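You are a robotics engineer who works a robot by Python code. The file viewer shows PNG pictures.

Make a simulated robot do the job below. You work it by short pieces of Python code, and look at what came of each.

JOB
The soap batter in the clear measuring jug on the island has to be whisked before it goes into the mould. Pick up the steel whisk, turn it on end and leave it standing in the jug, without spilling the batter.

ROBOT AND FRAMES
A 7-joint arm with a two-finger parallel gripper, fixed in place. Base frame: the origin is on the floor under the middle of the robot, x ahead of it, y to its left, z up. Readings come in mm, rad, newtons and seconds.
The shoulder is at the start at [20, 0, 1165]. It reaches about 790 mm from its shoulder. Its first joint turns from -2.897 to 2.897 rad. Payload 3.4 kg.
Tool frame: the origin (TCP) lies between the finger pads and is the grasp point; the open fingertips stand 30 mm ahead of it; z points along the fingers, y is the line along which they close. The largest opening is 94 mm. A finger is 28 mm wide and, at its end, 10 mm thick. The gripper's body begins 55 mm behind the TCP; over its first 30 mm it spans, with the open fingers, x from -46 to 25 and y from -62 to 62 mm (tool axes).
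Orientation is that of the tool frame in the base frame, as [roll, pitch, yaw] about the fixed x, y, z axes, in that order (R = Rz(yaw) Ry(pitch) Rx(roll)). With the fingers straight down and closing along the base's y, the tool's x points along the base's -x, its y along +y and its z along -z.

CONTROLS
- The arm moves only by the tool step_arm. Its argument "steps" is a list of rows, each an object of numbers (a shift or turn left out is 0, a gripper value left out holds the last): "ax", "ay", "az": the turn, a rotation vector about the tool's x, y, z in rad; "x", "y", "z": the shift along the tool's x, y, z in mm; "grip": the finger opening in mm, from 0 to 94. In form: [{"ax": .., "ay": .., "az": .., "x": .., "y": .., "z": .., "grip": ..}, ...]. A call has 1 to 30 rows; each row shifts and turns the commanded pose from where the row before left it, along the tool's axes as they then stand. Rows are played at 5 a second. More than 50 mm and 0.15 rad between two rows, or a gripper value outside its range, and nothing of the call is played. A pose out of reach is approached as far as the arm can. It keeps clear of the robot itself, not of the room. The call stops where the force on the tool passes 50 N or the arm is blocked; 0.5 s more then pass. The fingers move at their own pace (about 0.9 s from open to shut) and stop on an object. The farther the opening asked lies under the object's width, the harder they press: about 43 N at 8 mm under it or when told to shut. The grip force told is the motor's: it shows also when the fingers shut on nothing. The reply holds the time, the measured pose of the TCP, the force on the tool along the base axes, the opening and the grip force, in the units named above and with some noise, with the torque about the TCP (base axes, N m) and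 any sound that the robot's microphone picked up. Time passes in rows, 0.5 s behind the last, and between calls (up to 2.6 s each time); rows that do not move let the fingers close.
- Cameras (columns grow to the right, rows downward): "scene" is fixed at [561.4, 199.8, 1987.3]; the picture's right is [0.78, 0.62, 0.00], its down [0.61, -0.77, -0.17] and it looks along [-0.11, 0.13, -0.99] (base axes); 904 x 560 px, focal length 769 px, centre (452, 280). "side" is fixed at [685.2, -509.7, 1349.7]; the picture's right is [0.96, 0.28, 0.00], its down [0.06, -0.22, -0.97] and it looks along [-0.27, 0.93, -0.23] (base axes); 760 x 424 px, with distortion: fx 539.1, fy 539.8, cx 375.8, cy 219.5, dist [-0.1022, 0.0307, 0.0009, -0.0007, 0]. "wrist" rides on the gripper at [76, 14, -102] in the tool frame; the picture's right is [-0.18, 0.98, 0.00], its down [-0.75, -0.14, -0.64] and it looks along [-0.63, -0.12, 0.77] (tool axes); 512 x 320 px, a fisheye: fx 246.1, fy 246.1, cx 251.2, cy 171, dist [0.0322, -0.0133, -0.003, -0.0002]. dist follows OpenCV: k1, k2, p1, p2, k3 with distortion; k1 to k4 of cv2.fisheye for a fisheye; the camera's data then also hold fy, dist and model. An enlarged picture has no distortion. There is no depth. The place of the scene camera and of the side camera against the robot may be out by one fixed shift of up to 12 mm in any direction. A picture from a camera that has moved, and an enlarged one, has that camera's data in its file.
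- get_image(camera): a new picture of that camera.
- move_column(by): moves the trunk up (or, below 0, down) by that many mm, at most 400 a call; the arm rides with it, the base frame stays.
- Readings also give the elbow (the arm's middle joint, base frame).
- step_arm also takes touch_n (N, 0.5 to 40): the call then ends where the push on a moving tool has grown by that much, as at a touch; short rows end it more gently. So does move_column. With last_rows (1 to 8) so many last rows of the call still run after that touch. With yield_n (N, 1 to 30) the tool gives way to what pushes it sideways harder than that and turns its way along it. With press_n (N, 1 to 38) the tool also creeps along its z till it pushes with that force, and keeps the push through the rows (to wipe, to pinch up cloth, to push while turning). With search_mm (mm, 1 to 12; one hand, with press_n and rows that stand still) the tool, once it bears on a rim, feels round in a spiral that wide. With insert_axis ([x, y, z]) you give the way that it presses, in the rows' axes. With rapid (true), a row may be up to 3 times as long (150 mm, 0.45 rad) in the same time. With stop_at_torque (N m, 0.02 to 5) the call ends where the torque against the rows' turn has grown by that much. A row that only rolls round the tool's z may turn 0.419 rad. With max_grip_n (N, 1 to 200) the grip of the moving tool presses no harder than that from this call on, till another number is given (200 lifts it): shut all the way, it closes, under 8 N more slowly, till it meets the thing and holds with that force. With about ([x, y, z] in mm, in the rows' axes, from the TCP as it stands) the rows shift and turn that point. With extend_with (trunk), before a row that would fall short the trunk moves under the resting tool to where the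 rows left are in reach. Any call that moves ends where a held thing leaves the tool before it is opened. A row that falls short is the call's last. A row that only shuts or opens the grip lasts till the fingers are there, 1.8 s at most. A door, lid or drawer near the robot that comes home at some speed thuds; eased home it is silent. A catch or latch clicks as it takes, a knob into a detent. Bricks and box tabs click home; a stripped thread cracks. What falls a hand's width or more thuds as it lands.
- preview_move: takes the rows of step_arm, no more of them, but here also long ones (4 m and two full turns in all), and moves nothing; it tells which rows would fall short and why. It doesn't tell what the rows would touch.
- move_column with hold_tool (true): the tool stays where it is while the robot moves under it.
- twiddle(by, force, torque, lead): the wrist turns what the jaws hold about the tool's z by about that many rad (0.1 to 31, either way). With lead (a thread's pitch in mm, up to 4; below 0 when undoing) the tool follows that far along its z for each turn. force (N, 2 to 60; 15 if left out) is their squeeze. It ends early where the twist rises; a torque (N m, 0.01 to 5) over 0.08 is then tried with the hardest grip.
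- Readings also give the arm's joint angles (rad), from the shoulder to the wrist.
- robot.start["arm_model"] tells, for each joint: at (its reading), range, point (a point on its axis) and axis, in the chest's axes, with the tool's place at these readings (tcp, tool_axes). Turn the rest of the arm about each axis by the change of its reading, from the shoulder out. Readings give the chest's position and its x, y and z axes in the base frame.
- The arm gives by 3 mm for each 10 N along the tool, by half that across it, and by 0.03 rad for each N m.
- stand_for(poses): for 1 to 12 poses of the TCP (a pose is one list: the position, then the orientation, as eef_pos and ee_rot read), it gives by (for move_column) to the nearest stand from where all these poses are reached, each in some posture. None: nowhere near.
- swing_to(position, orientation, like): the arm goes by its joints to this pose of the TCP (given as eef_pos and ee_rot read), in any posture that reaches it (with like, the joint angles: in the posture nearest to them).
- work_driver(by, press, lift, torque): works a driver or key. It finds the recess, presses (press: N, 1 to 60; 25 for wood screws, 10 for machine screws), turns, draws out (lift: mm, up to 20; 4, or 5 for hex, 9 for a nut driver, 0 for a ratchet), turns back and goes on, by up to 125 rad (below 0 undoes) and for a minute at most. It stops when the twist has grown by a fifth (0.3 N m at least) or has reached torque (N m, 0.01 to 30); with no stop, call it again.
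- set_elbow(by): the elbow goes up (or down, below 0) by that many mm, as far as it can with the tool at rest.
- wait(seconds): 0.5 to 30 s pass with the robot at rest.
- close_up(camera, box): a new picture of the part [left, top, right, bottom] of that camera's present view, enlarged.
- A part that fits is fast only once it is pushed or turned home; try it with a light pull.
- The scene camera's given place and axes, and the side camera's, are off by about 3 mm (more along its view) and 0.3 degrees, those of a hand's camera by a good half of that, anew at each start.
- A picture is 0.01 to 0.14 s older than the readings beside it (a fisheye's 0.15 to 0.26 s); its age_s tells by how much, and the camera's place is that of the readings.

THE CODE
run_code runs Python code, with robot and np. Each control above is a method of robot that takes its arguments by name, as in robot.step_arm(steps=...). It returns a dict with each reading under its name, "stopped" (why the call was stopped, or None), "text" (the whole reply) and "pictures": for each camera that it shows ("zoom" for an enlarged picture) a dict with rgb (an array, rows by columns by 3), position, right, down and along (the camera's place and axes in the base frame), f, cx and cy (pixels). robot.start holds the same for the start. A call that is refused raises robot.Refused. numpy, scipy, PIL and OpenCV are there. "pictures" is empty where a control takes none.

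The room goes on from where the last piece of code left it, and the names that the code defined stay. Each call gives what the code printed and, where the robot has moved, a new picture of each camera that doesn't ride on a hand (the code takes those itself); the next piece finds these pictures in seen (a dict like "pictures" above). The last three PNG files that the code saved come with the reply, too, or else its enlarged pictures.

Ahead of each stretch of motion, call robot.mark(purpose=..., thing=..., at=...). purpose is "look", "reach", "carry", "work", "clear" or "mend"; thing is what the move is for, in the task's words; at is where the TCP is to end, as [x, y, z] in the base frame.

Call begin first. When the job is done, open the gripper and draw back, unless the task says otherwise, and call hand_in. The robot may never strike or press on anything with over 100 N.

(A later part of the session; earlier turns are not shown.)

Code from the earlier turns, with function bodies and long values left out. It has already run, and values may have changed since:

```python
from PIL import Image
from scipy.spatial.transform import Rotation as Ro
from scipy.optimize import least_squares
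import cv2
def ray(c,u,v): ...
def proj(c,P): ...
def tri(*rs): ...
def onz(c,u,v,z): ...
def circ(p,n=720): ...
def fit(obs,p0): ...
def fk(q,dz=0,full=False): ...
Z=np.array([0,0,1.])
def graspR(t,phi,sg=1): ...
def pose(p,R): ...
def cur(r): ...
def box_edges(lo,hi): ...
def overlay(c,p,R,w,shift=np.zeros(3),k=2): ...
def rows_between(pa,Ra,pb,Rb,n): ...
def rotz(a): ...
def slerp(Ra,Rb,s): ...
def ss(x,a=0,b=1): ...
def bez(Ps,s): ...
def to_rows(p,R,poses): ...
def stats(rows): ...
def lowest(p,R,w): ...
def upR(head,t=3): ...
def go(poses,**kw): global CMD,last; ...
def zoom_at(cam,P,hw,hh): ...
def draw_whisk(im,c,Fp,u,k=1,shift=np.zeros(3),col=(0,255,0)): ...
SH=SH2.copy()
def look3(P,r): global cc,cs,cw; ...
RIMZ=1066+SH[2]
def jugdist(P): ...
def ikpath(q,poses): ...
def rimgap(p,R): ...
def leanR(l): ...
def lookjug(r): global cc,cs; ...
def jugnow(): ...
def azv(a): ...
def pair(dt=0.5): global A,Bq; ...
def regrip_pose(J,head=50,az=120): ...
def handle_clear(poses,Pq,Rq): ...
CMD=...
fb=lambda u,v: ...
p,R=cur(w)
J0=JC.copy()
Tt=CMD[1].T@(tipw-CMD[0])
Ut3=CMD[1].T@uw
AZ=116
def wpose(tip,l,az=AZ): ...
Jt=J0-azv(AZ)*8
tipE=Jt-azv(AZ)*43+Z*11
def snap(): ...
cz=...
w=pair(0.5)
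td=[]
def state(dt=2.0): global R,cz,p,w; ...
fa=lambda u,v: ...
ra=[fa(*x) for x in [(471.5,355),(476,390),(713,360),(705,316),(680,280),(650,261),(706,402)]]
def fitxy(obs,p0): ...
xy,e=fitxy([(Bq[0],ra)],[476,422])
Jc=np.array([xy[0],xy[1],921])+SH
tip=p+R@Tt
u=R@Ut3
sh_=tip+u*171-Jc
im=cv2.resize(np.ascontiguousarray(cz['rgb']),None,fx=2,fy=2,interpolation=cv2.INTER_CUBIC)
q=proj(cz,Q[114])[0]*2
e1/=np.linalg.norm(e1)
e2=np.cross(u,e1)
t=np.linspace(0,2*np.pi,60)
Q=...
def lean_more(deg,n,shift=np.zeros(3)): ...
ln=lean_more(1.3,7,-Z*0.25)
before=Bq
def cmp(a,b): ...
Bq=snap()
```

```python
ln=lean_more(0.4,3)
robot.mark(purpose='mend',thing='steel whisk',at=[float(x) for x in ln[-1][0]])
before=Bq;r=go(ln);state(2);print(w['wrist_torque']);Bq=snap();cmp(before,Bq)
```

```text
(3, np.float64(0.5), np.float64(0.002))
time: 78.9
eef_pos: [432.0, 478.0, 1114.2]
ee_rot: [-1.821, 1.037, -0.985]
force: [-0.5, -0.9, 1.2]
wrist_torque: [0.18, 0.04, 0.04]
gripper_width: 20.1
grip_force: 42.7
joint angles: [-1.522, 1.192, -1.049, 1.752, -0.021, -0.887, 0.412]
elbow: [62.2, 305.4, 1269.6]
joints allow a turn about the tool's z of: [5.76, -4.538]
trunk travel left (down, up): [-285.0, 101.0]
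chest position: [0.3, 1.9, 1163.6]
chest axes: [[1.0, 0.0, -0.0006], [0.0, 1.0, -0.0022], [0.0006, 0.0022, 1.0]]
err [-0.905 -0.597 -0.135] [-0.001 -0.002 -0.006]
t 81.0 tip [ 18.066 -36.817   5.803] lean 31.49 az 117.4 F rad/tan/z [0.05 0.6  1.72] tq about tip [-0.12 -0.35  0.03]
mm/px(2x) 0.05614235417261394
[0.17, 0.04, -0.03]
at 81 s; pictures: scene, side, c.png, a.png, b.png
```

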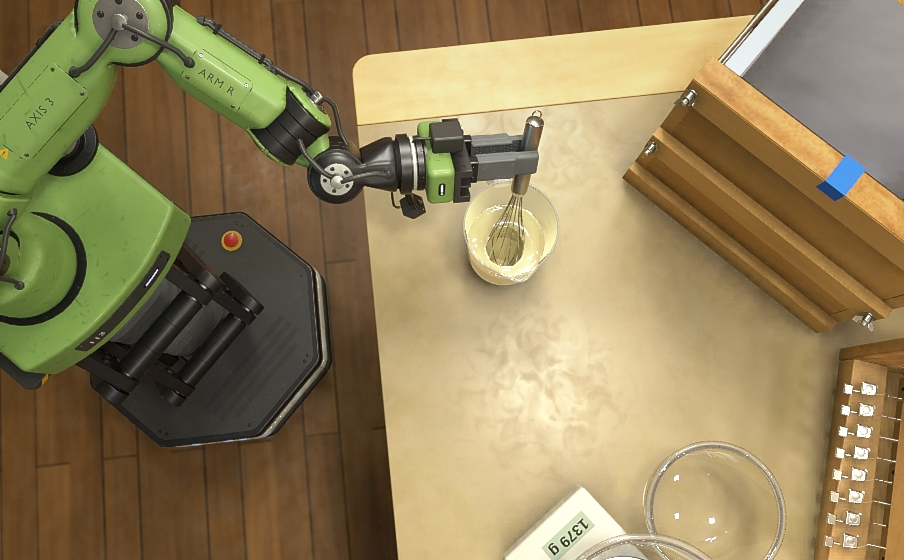

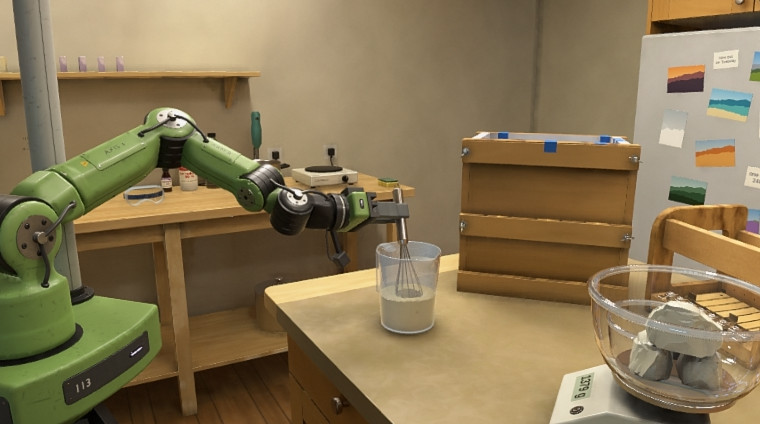

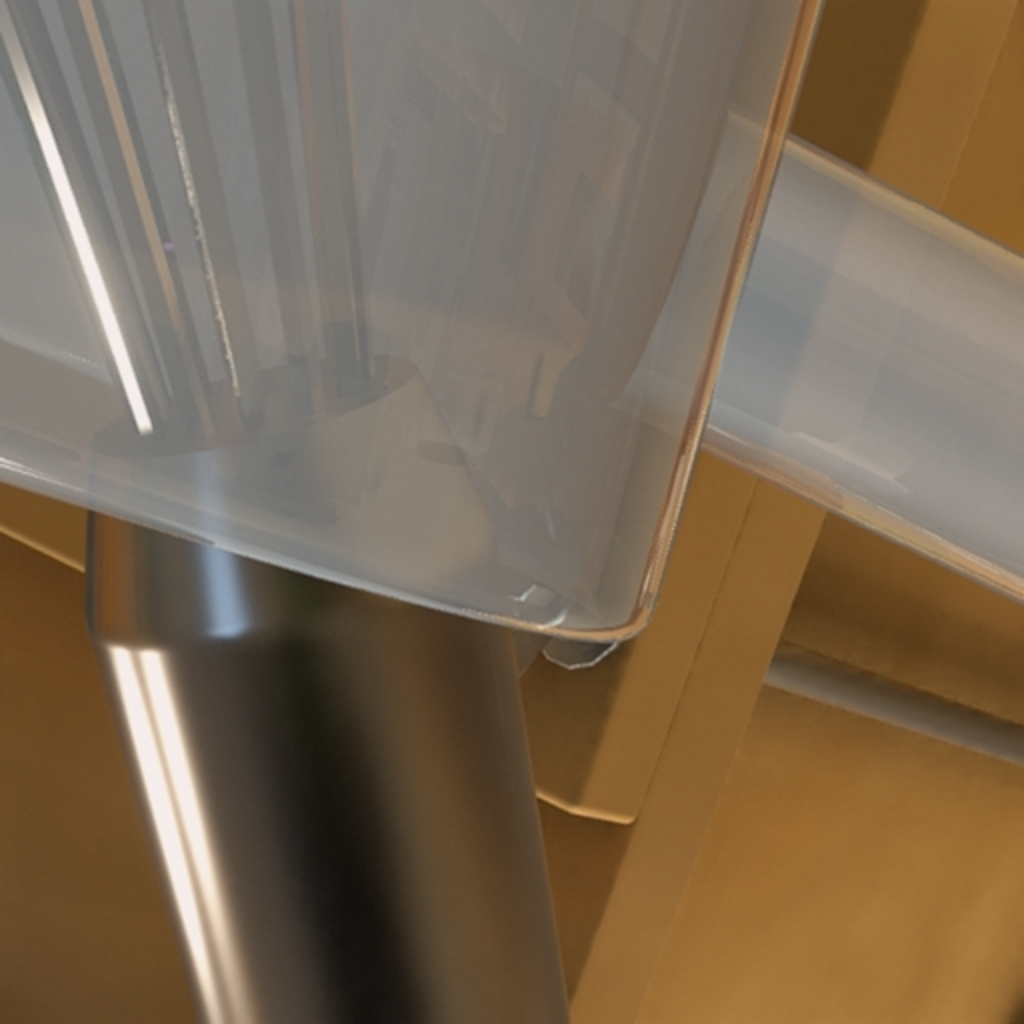

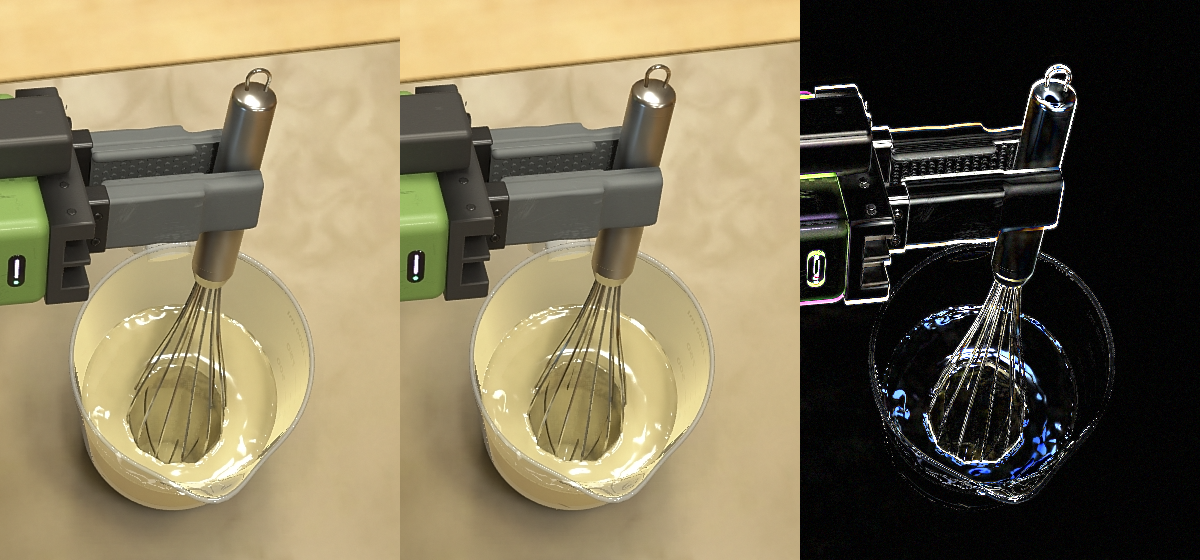

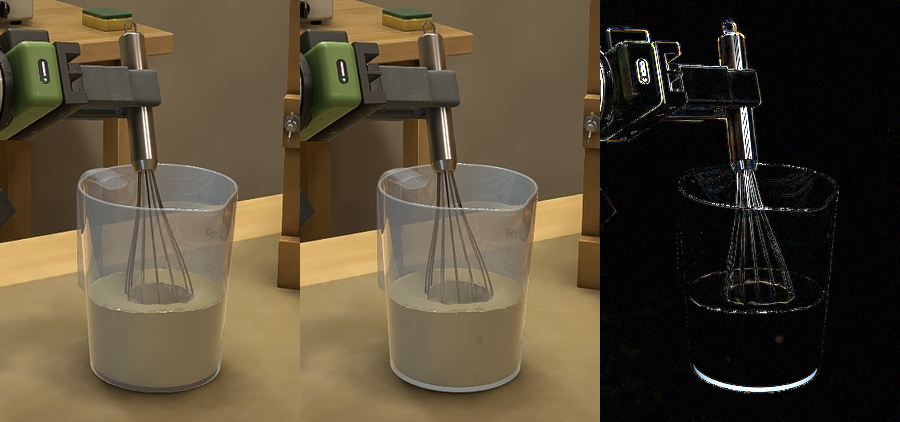

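```python
ln=lean_more(-0.13,2)
robot.mark(purpose='mend',thing='steel whisk',at=[float(x) for x in ln[-1][0]])
r=go(ln);state(4);_=pair(1.0)
```

```text
(2, np.float64(0.2), np.float64(0.001))
time: 81.7
eef_pos: [431.7, 477.8, 1114.2]
ee_rot: [-1.817, 1.04, -0.982]
force: [0.8, -0.5, 2.8]
wrist_torque: [0.08, -0.02, -0.04]
gripper_width: 19.6
grip_force: 42.9
joint angles: [-1.524, 1.192, -1.045, 1.754, -0.014, -0.888, 0.415]
elbow: [62.9, 304.2, 1270.1]
joints allow a turn about the tool's z of: [5.76, -4.538]
trunk travel left (down, up): [-285.0, 101.0]
chest position: [0.6, 1.9, 1163.6]
chest axes: [[1.0, 0.0, -0.0009], [0.0, 1.0, -0.0021], [0.0009, 0.0021, 1.0]]
err [-1.394 -0.425 -0.379] [ 0.    -0.004 -0.006]
t 85.7 tip [ 17.215 -36.606   5.37 ] lean 31.3 az 117.6 F rad/tan/z [-0.62 -0.31  2.31] tq about tip [ 0.01 -0.4  -0.01]
mm/px(2x) 0.05614235417261394
86.7 [0.38, -0.77, 2.48] [0.08, -0.03, 0.0] 19.6 43.2
at 87 s; pictures: scene, side, c.png, a.png, b.png
```

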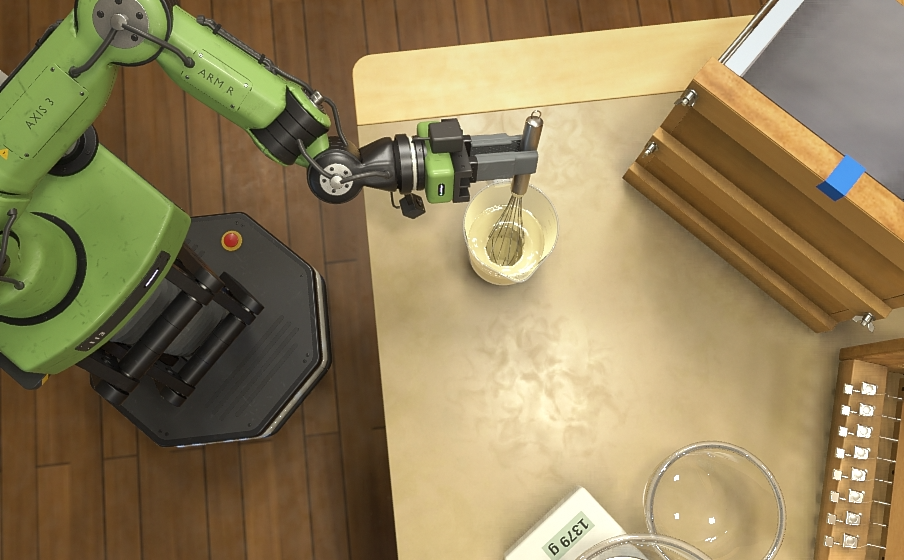

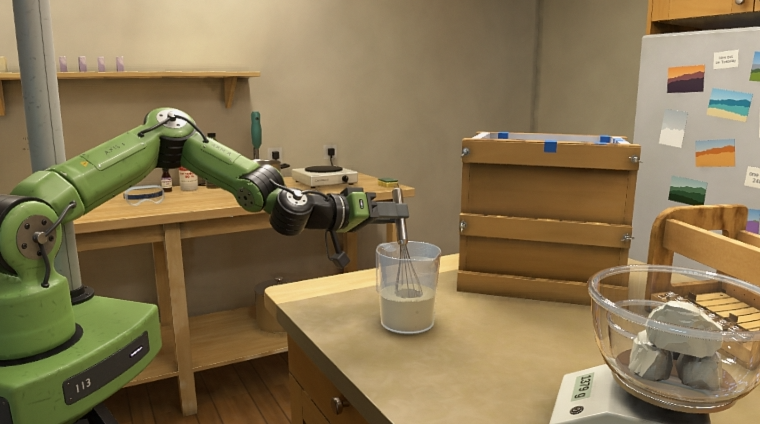

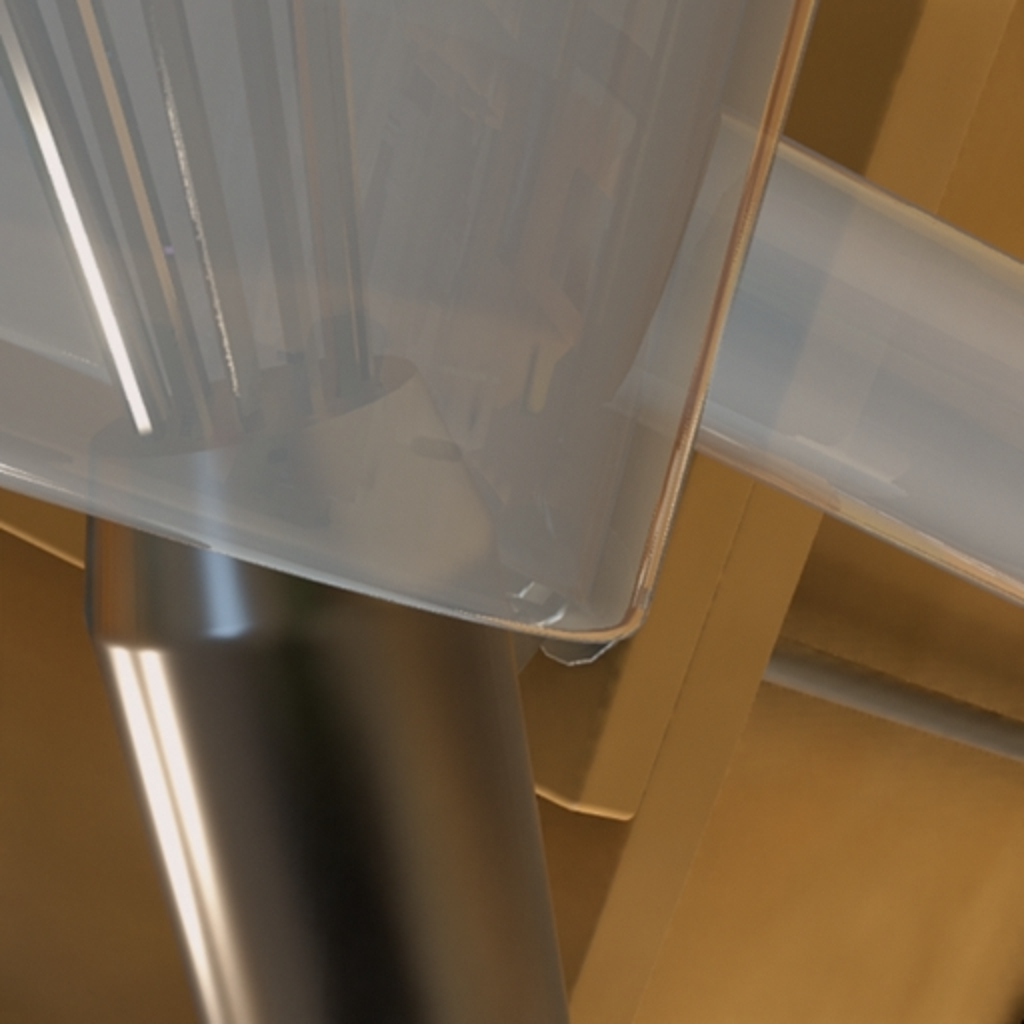

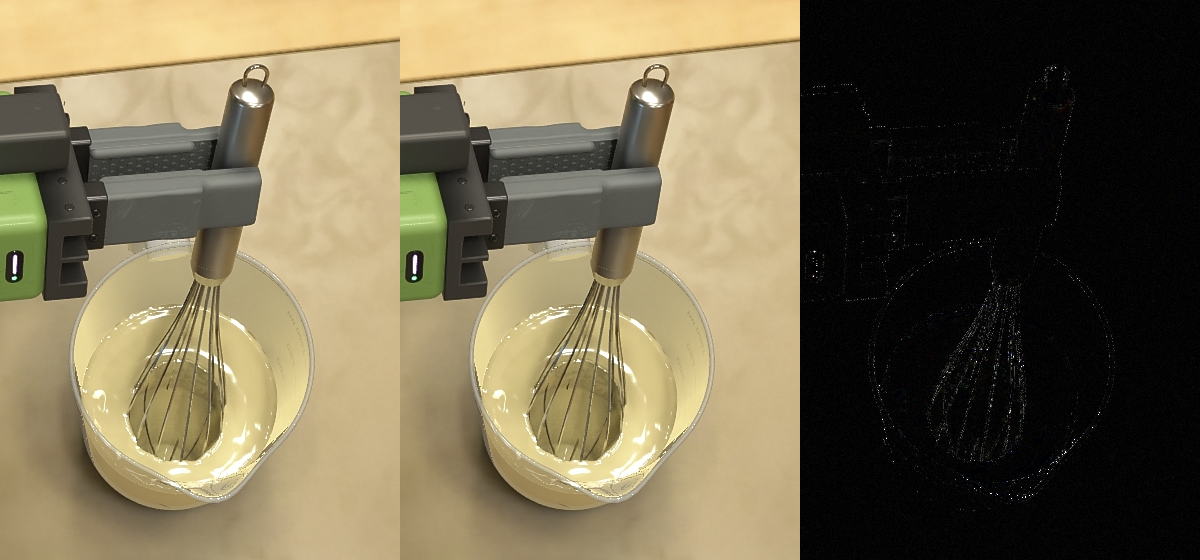

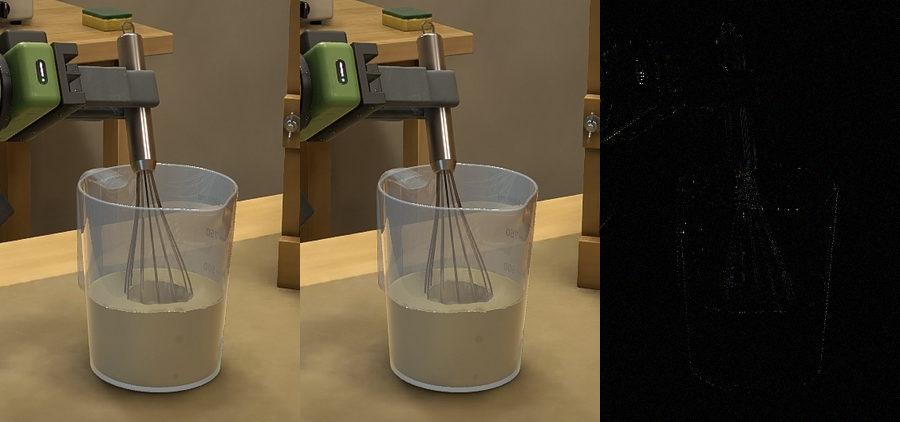

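```python
before=Bq
Pend=p-R[:,2]*62+Z*85
robot.mark(purpose='clear',thing='steel whisk',at=[float(x) for x in Pend])
r=go([(CMD[0],CMD[1],8)]*3,max_grip_n=2);state(2);Bq=snap();cmp(before,Bq);print(w['gripper_width'],w['grip_force'])
```

```text
(3, np.float64(0.0), np.float64(0.0))
time: 87.6
eef_pos: [430.9, 477.5, 1114.1]
ee_rot: [-1.815, 1.041, -0.982]
force: [1.5, -1.2, 2.9]
mean force: [-0.36, -0.23, 2.37]
wrist_torque: [0.01, -0.04, -0.02]
gripper_width: 20.3
grip_force: 4.8
joint angles: [-1.524, 1.192, -1.045, 1.754, -0.012, -0.888, 0.415]
elbow: [62.9, 304.2, 1270.1]
joints allow a turn about the tool's z of: [5.76, -4.538]
trunk travel left (down, up): [-285.0, 101.0]
chest position: [-0.5, 2.6, 1164.3]
chest axes: [[1.0, 0.0, -0.0007], [0.0, 1.0, -0.002], [0.0007, 0.002, 1.0]]
err [-2.194 -0.725 -0.479] [ 0.002 -0.004 -0.005]
t 89.6 tip [ 17.112 -36.359   5.263] lean 31.24 az 117.6 F rad/tan/z [-0.62  0.65  2.52] tq about tip [-0.07 -0.39  0.04]
mm/px(2x) 0.05614235417261394
20.3 5.3
at 90 s; pictures: scene, side, c.png, a.png, b.png
```

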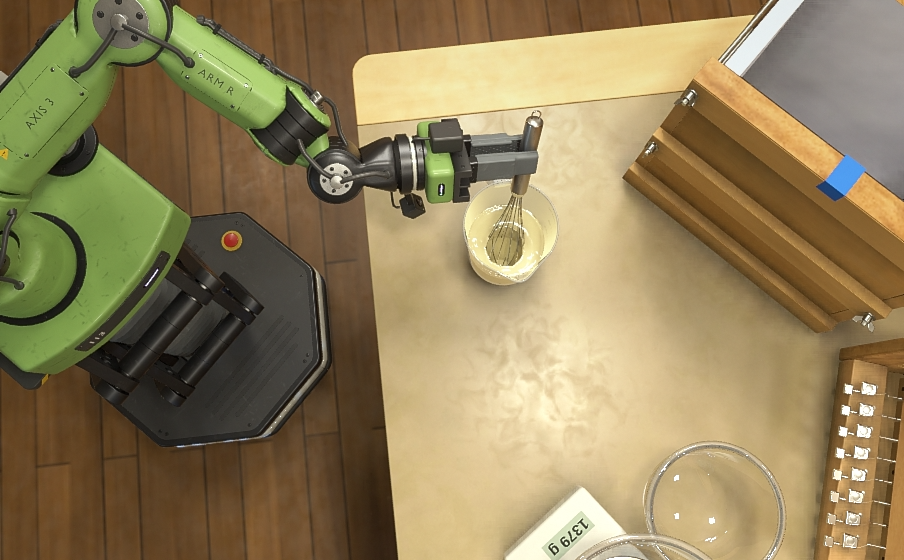

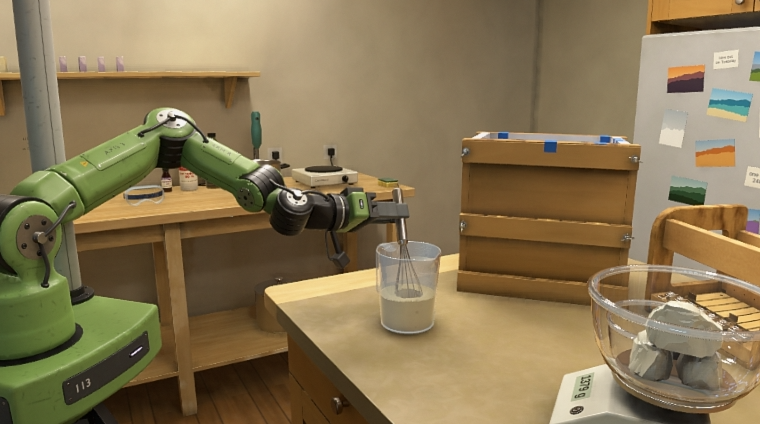

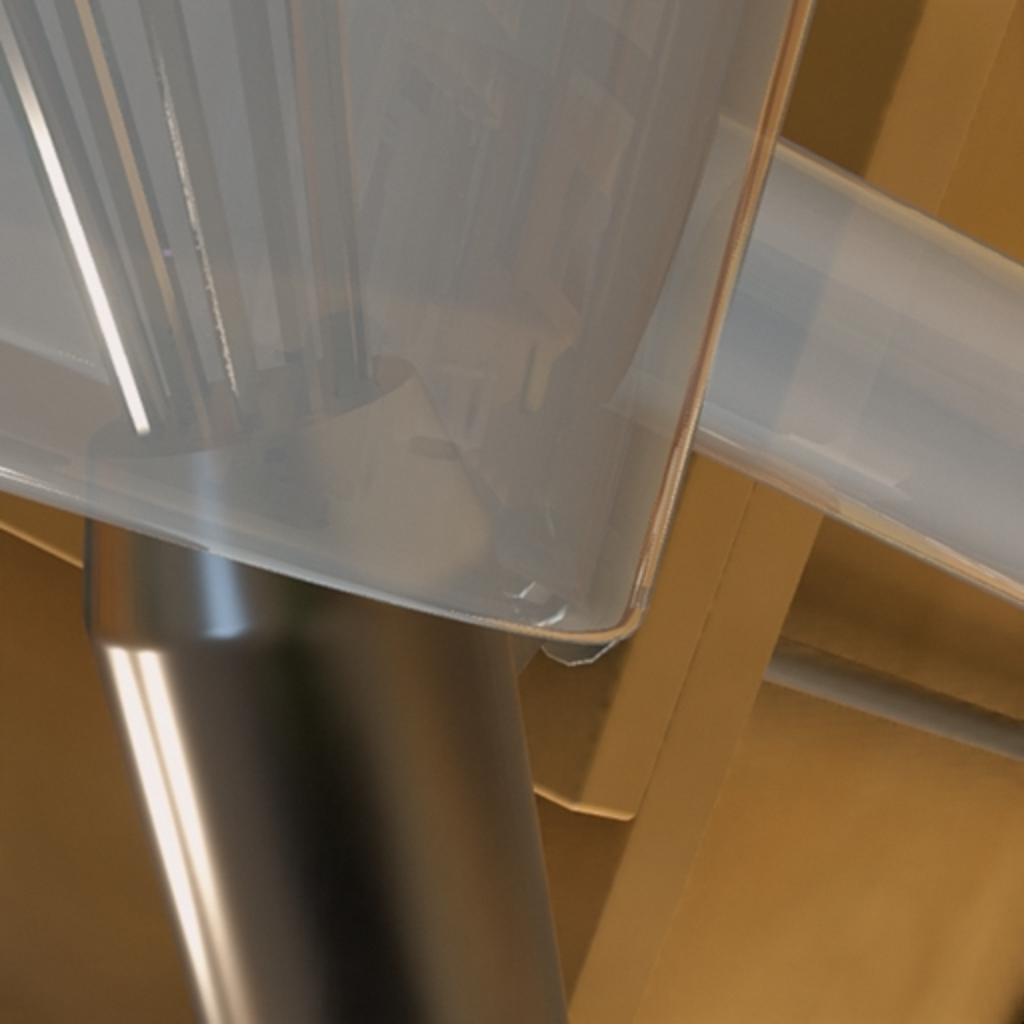

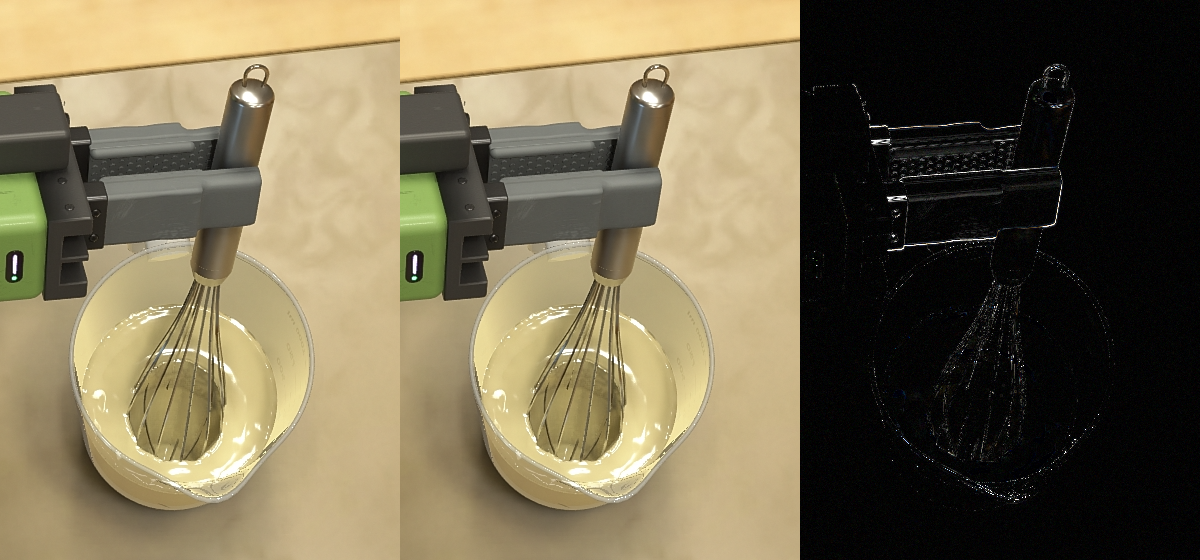

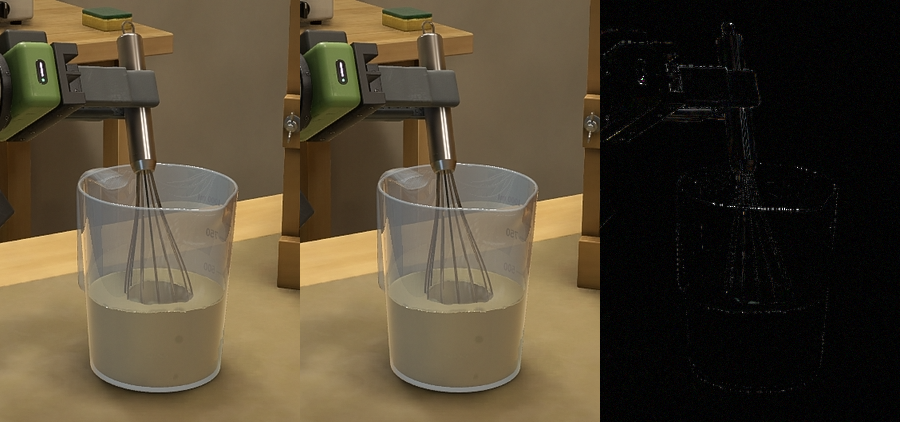

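```python
before=Bq
for k in range(4):
    ln=lean_more(-0.1,1);ln=ln+[ln[-1]]*4
    rows=to_rows(*CMD,ln);r=robot.step_arm(steps=rows);CMD=[ln[-1][0],ln[-1][1]]
    p,R=cur(r);Fm=np.array(r.get('mean force',r['force']));tq=(np.array(r['wrist_torque'])+np.cross(-(R@(Tt+Ut3*12))/1000,Fm))@azv(207)
    print(k,p,Fm,r['force'],round(tq,2))
    if tq>-0.24: break
state(2);Bq=snap();cmp(before,Bq);print(w['gripper_width'],w['grip_force'])
```

```text
0 [ 432.1  478.3 1114.5] [-0.33 -0.11  0.35] [-0.4, 0.9, -0.1] -0.06
t 92.7 tip [ 17.815 -35.57    5.502] lean 31.15 az 117.4 F rad/tan/z [ 0.73  0.05 -0.34] tq about tip [-0.    0.15 -0.04]
mm/px(2x) 0.05614235417261394
20.3 5.3
at 93 s; pictures: scene, side, c.png, a.png, b.png
```

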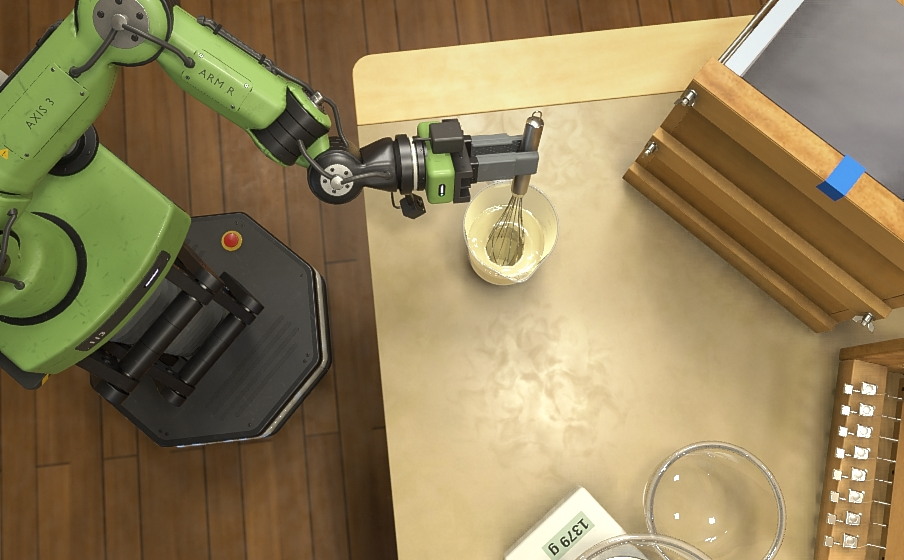

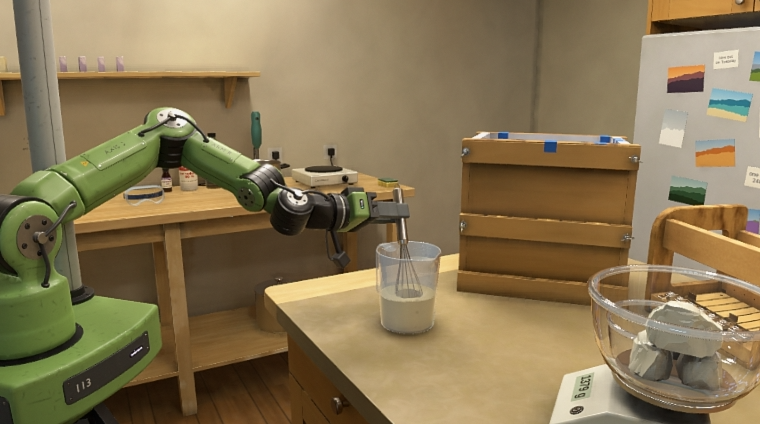

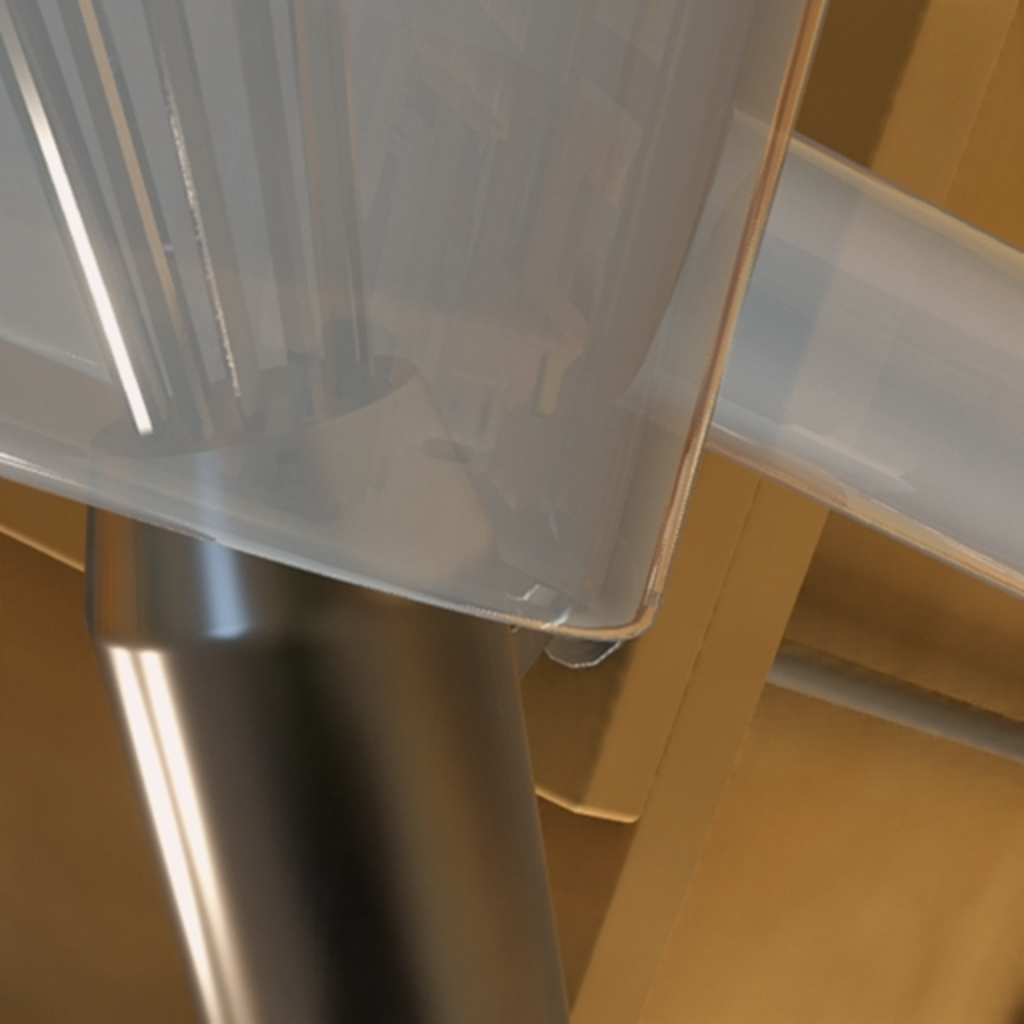

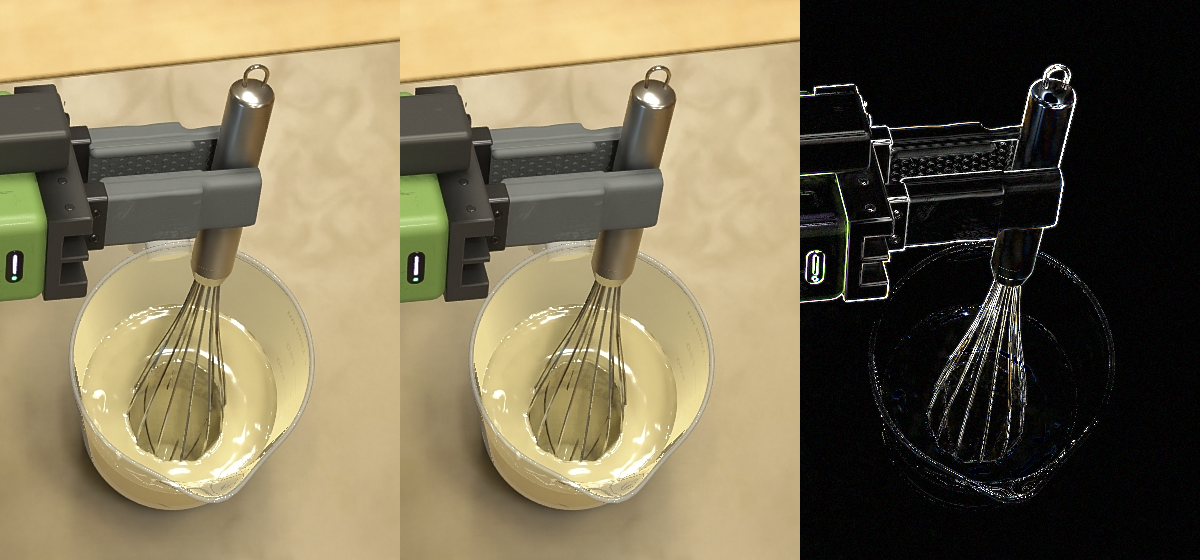

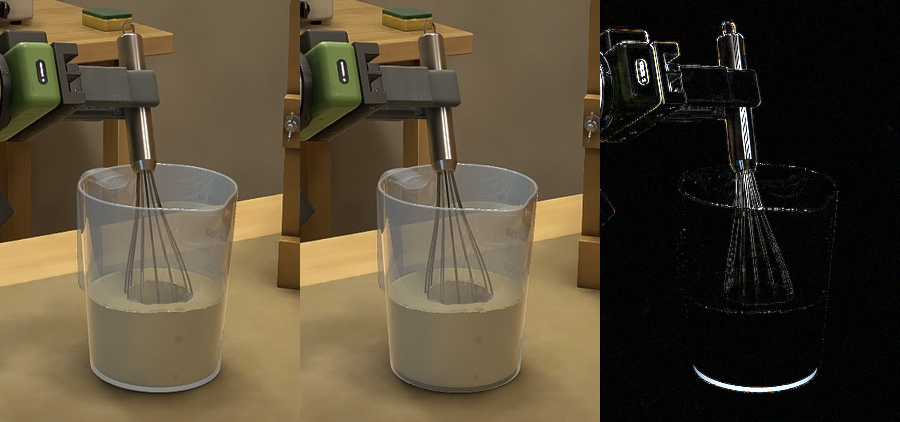

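```python
before=Bq
robot.mark(purpose='clear',thing='steel whisk',at=[float(x) for x in Pend])
r=go([(CMD[0],CMD[1],24),(CMD[0],CMD[1],44)])
w=pair(1.0)
k=0;sl=slice(250,650)
Image.fromarray(np.hstack([before[k]['rgb'][:,sl],Bq[k]['rgb'][:,sl],np.clip(np.abs(before[k]['rgb'].astype(int)-Bq[k]['rgb'])*4,0,255).astype(np.uint8)[:,sl]])).save('c.png')
```

```text
(2, np.float64(0.0), np.float64(0.0))
time: 93.9
eef_pos: [431.6, 478.9, 1114.9]
ee_rot: [-1.824, 1.041, -0.988]
force: [-0.1, -0.2, 0.5]
mean force: [-0.13, 0.08, -0.2]
wrist_torque: [0.05, 0.05, 0.01]
gripper_width: 44.3
grip_force: 0.0
joint angles: [-1.522, 1.19, -1.047, 1.756, -0.021, -0.887, 0.41]
elbow: [65.6, 303.6, 1269.7]
joints allow a turn about the tool's z of: [5.76, -4.538]
trunk travel left (down, up): [-285.0, 101.0]
chest position: [-0.2, 3.0, 1164.3]
chest axes: [[1.0, 0.0, -0.0009], [0.0, 1.0, -0.0024], [0.0009, 0.0024, 1.0]]
err [-1.64   0.961  0.134] [-0.002 -0.001 -0.006]
94.9 [0.06, -0.11, 0.2] [-0.03, 0.01, -0.02] 44.3 0.0
at 95 s; pictures: scene, side, a.png, b.png, c.png
```

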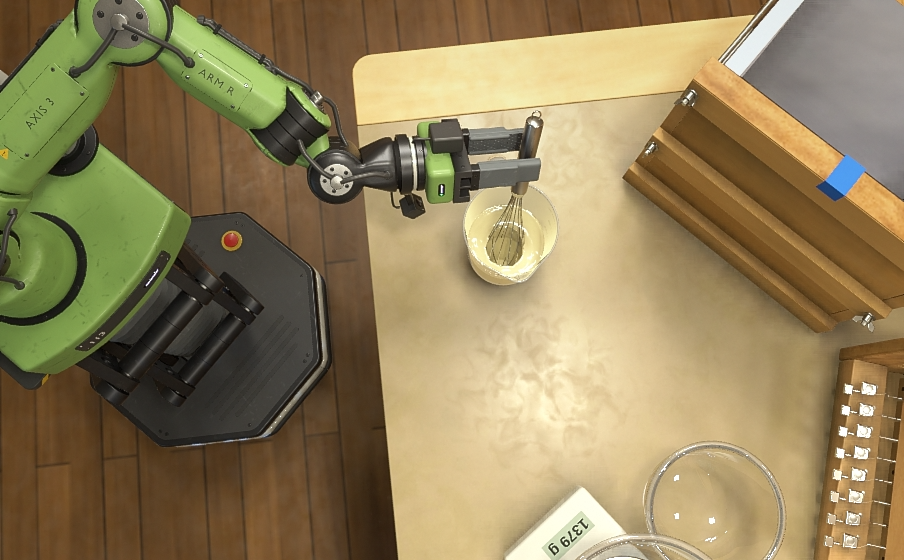

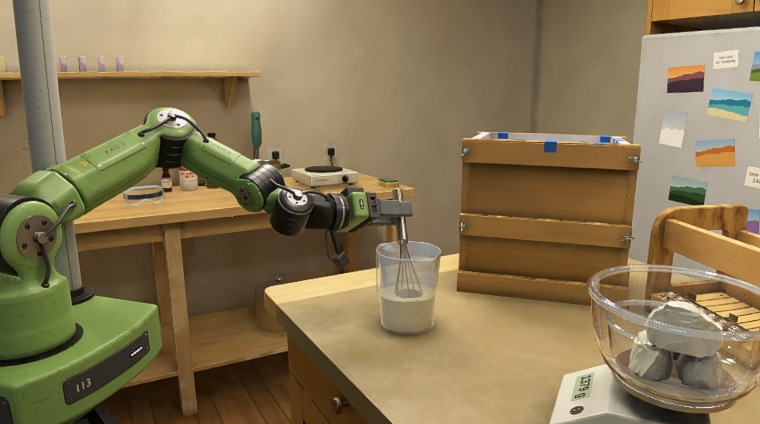

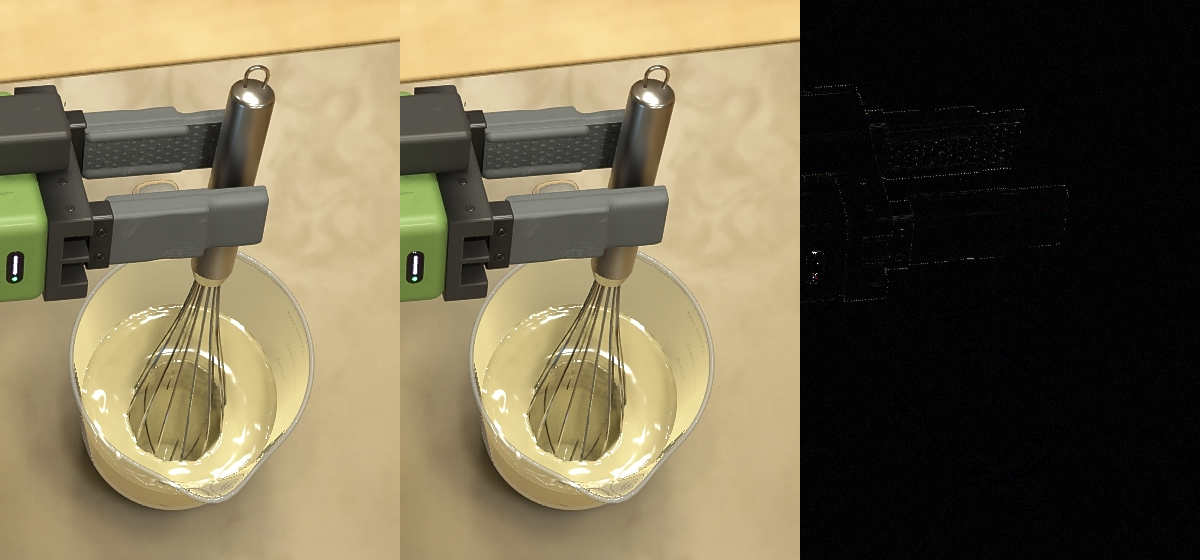

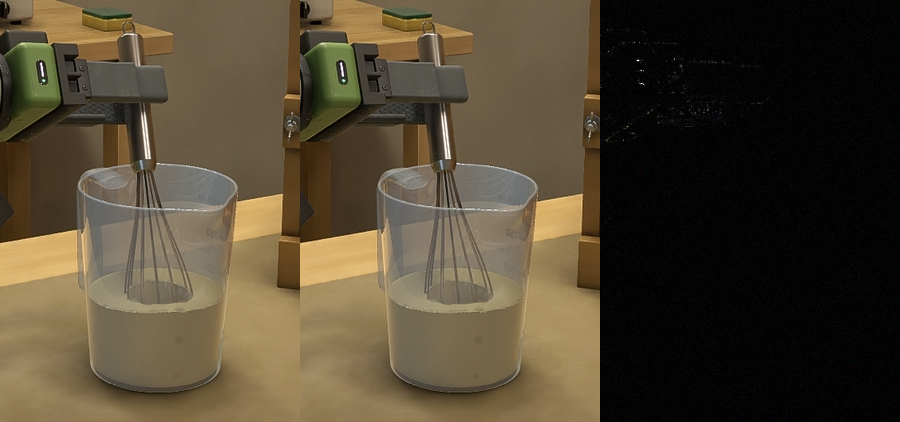

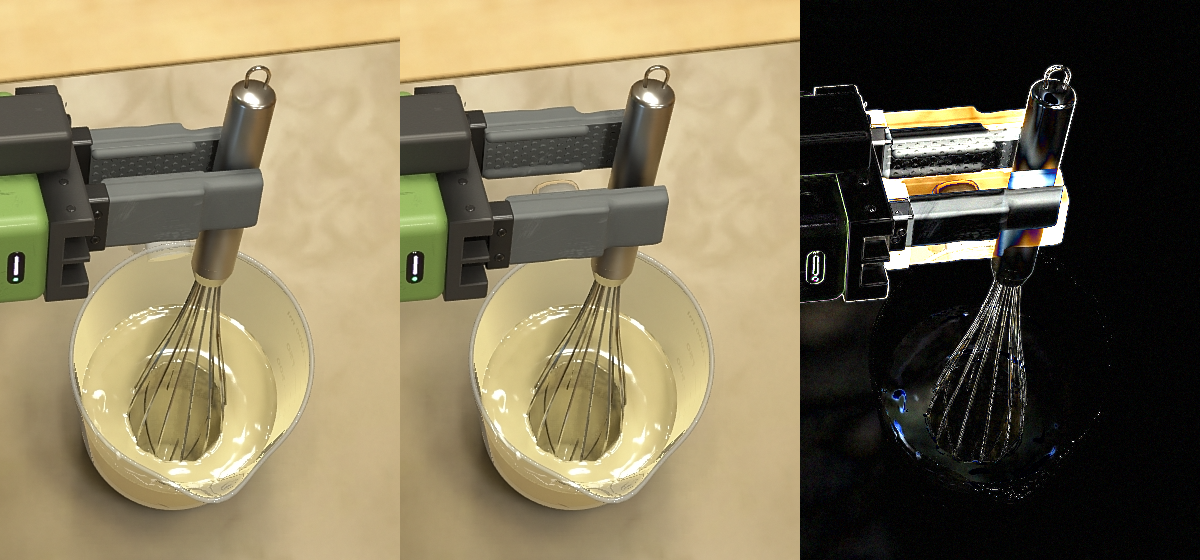

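```python
before=Bq
pa,Ra=CMD[0].copy(),CMD[1].copy();n=10
Pend=pa-Ra[:,2]*88+Z*55+azv(135)*15
out=[(bez([pa,pa-Ra[:,2]*45,pa-Ra[:,2]*70+Z*5,Pend],ss(i/n)),Ra,94 if i>=5 else None) for i in range(1,n+1)]
pv=robot.preview_move(steps=to_rows(*CMD,out))['text'];print(pv)
if pv.startswith('every'):
    robot.mark(purpose='clear',thing='steel whisk',at=[float(x) for x in Pend])
    r=go(out);w=pair(4.0)
    k=0;sl=slice(250,650)
    Image.fromarray(np.hstack([before[k]['rgb'][:,sl],Bq[k]['rgb'][:,sl],np.clip(np.abs(before[k]['rgb'].astype(int)-Bq[k]['rgb'])*4,0,255).astype(np.uint8)[:,sl]])).save('c.png')
```

```text
every row is in reach
(10, np.float64(15.9), np.float64(0.0))
time: 97.4
eef_pos: [360.6, 423.7, 1179.6]
ee_rot: [-1.828, 1.037, -0.992]
force: [-0.3, -0.1, -0.3]
wrist_torque: [0.01, -0.02, 0.02]
gripper_width: 93.5
grip_force: 0.2
joint angles: [-1.696, 0.827, -1.075, 2.138, -0.145, -0.944, 0.068]
elbow: [19.5, 249.6, 1370.2]
joints allow a turn about the tool's z of: [2.967, 0.0]
trunk travel left (down, up): [-285.0, 101.0]
chest position: [-0.6, 2.6, 1164.6]
chest axes: [[1.0, 0.0, -0.0006], [0.0, 1.0, -0.002], [0.0006, 0.002, 1.0]]
err [-1.257 -2.182 -1.276] [-0.002  0.002 -0.009]
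101.4 [0.14, -0.12, -0.03] [0.05, 0.01, 0.06] 93.5 0.0
at 101 s; pictures: scene, side, a.png, b.png, c.png
```

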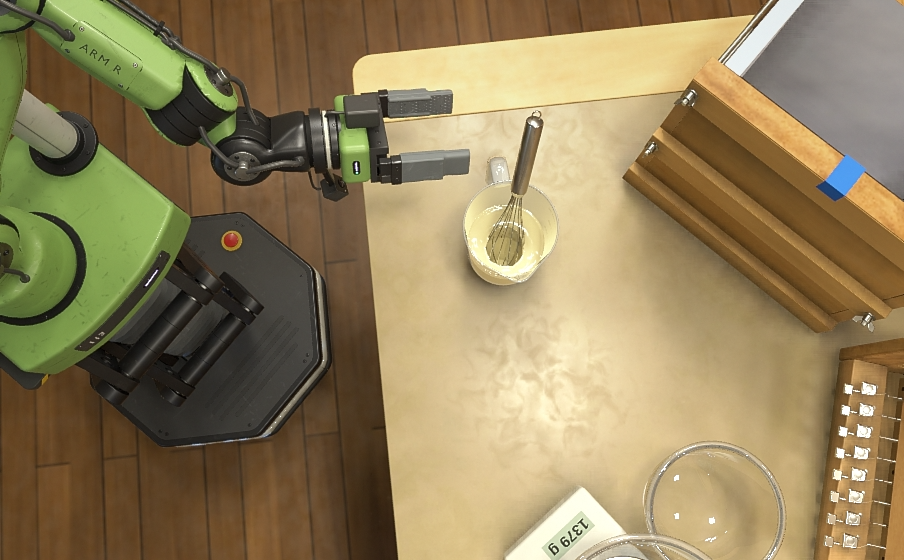

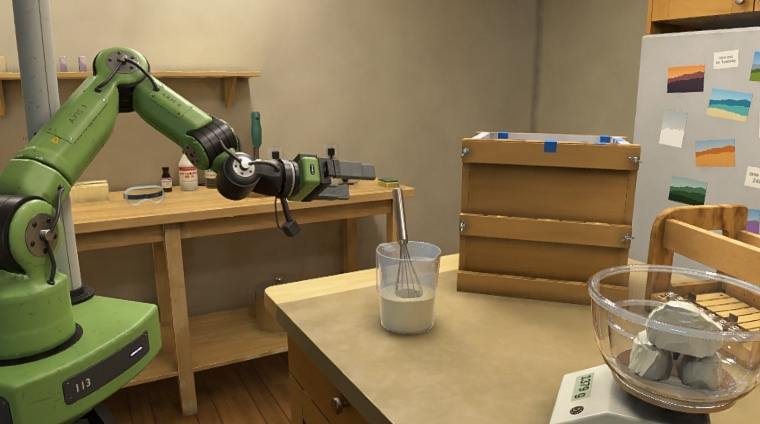

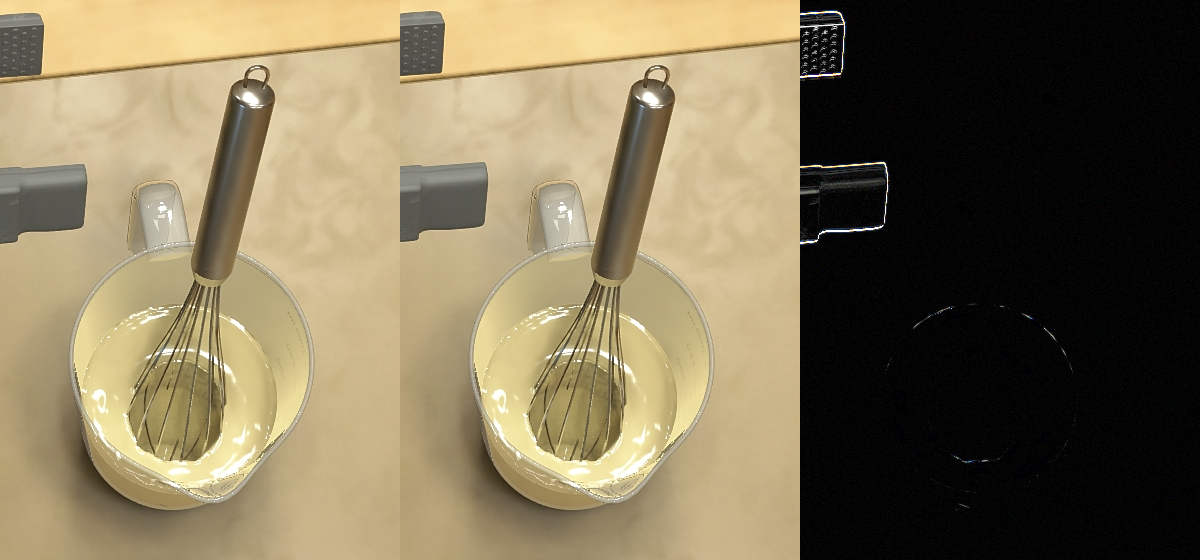

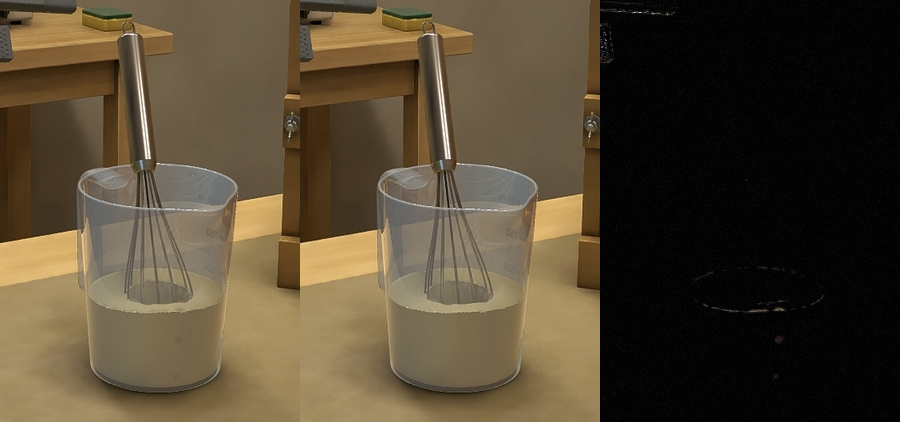

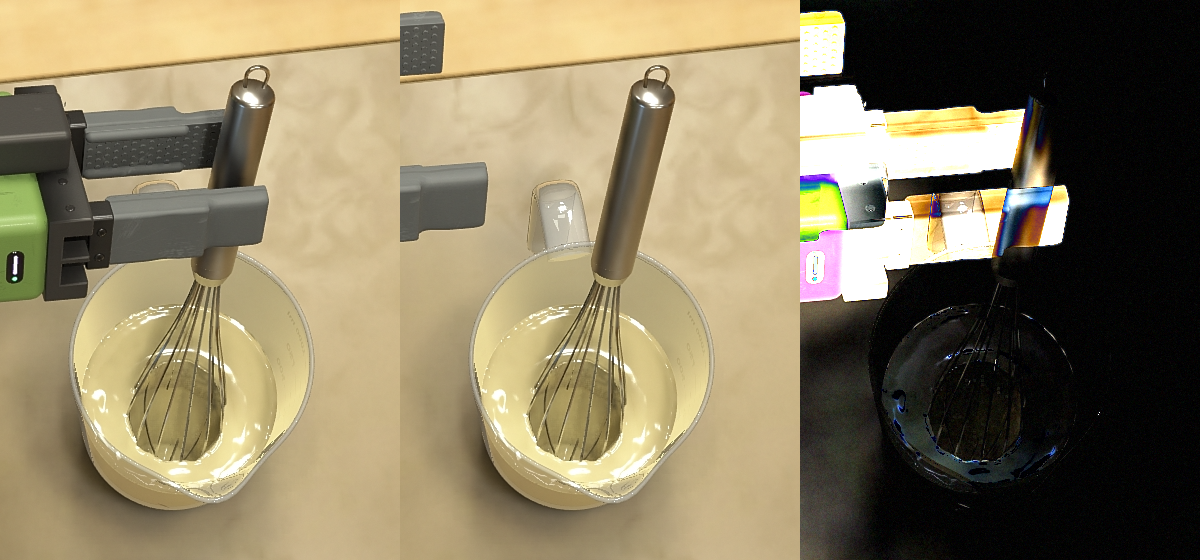

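```python
a=robot.close_up(camera='scene',box=[380,110,660,340])
b=robot.close_up(camera='side',box=[280,180,540,370])
```

```text
at 101 s; pictures: 220_zoom.png, 221_zoom.png
```

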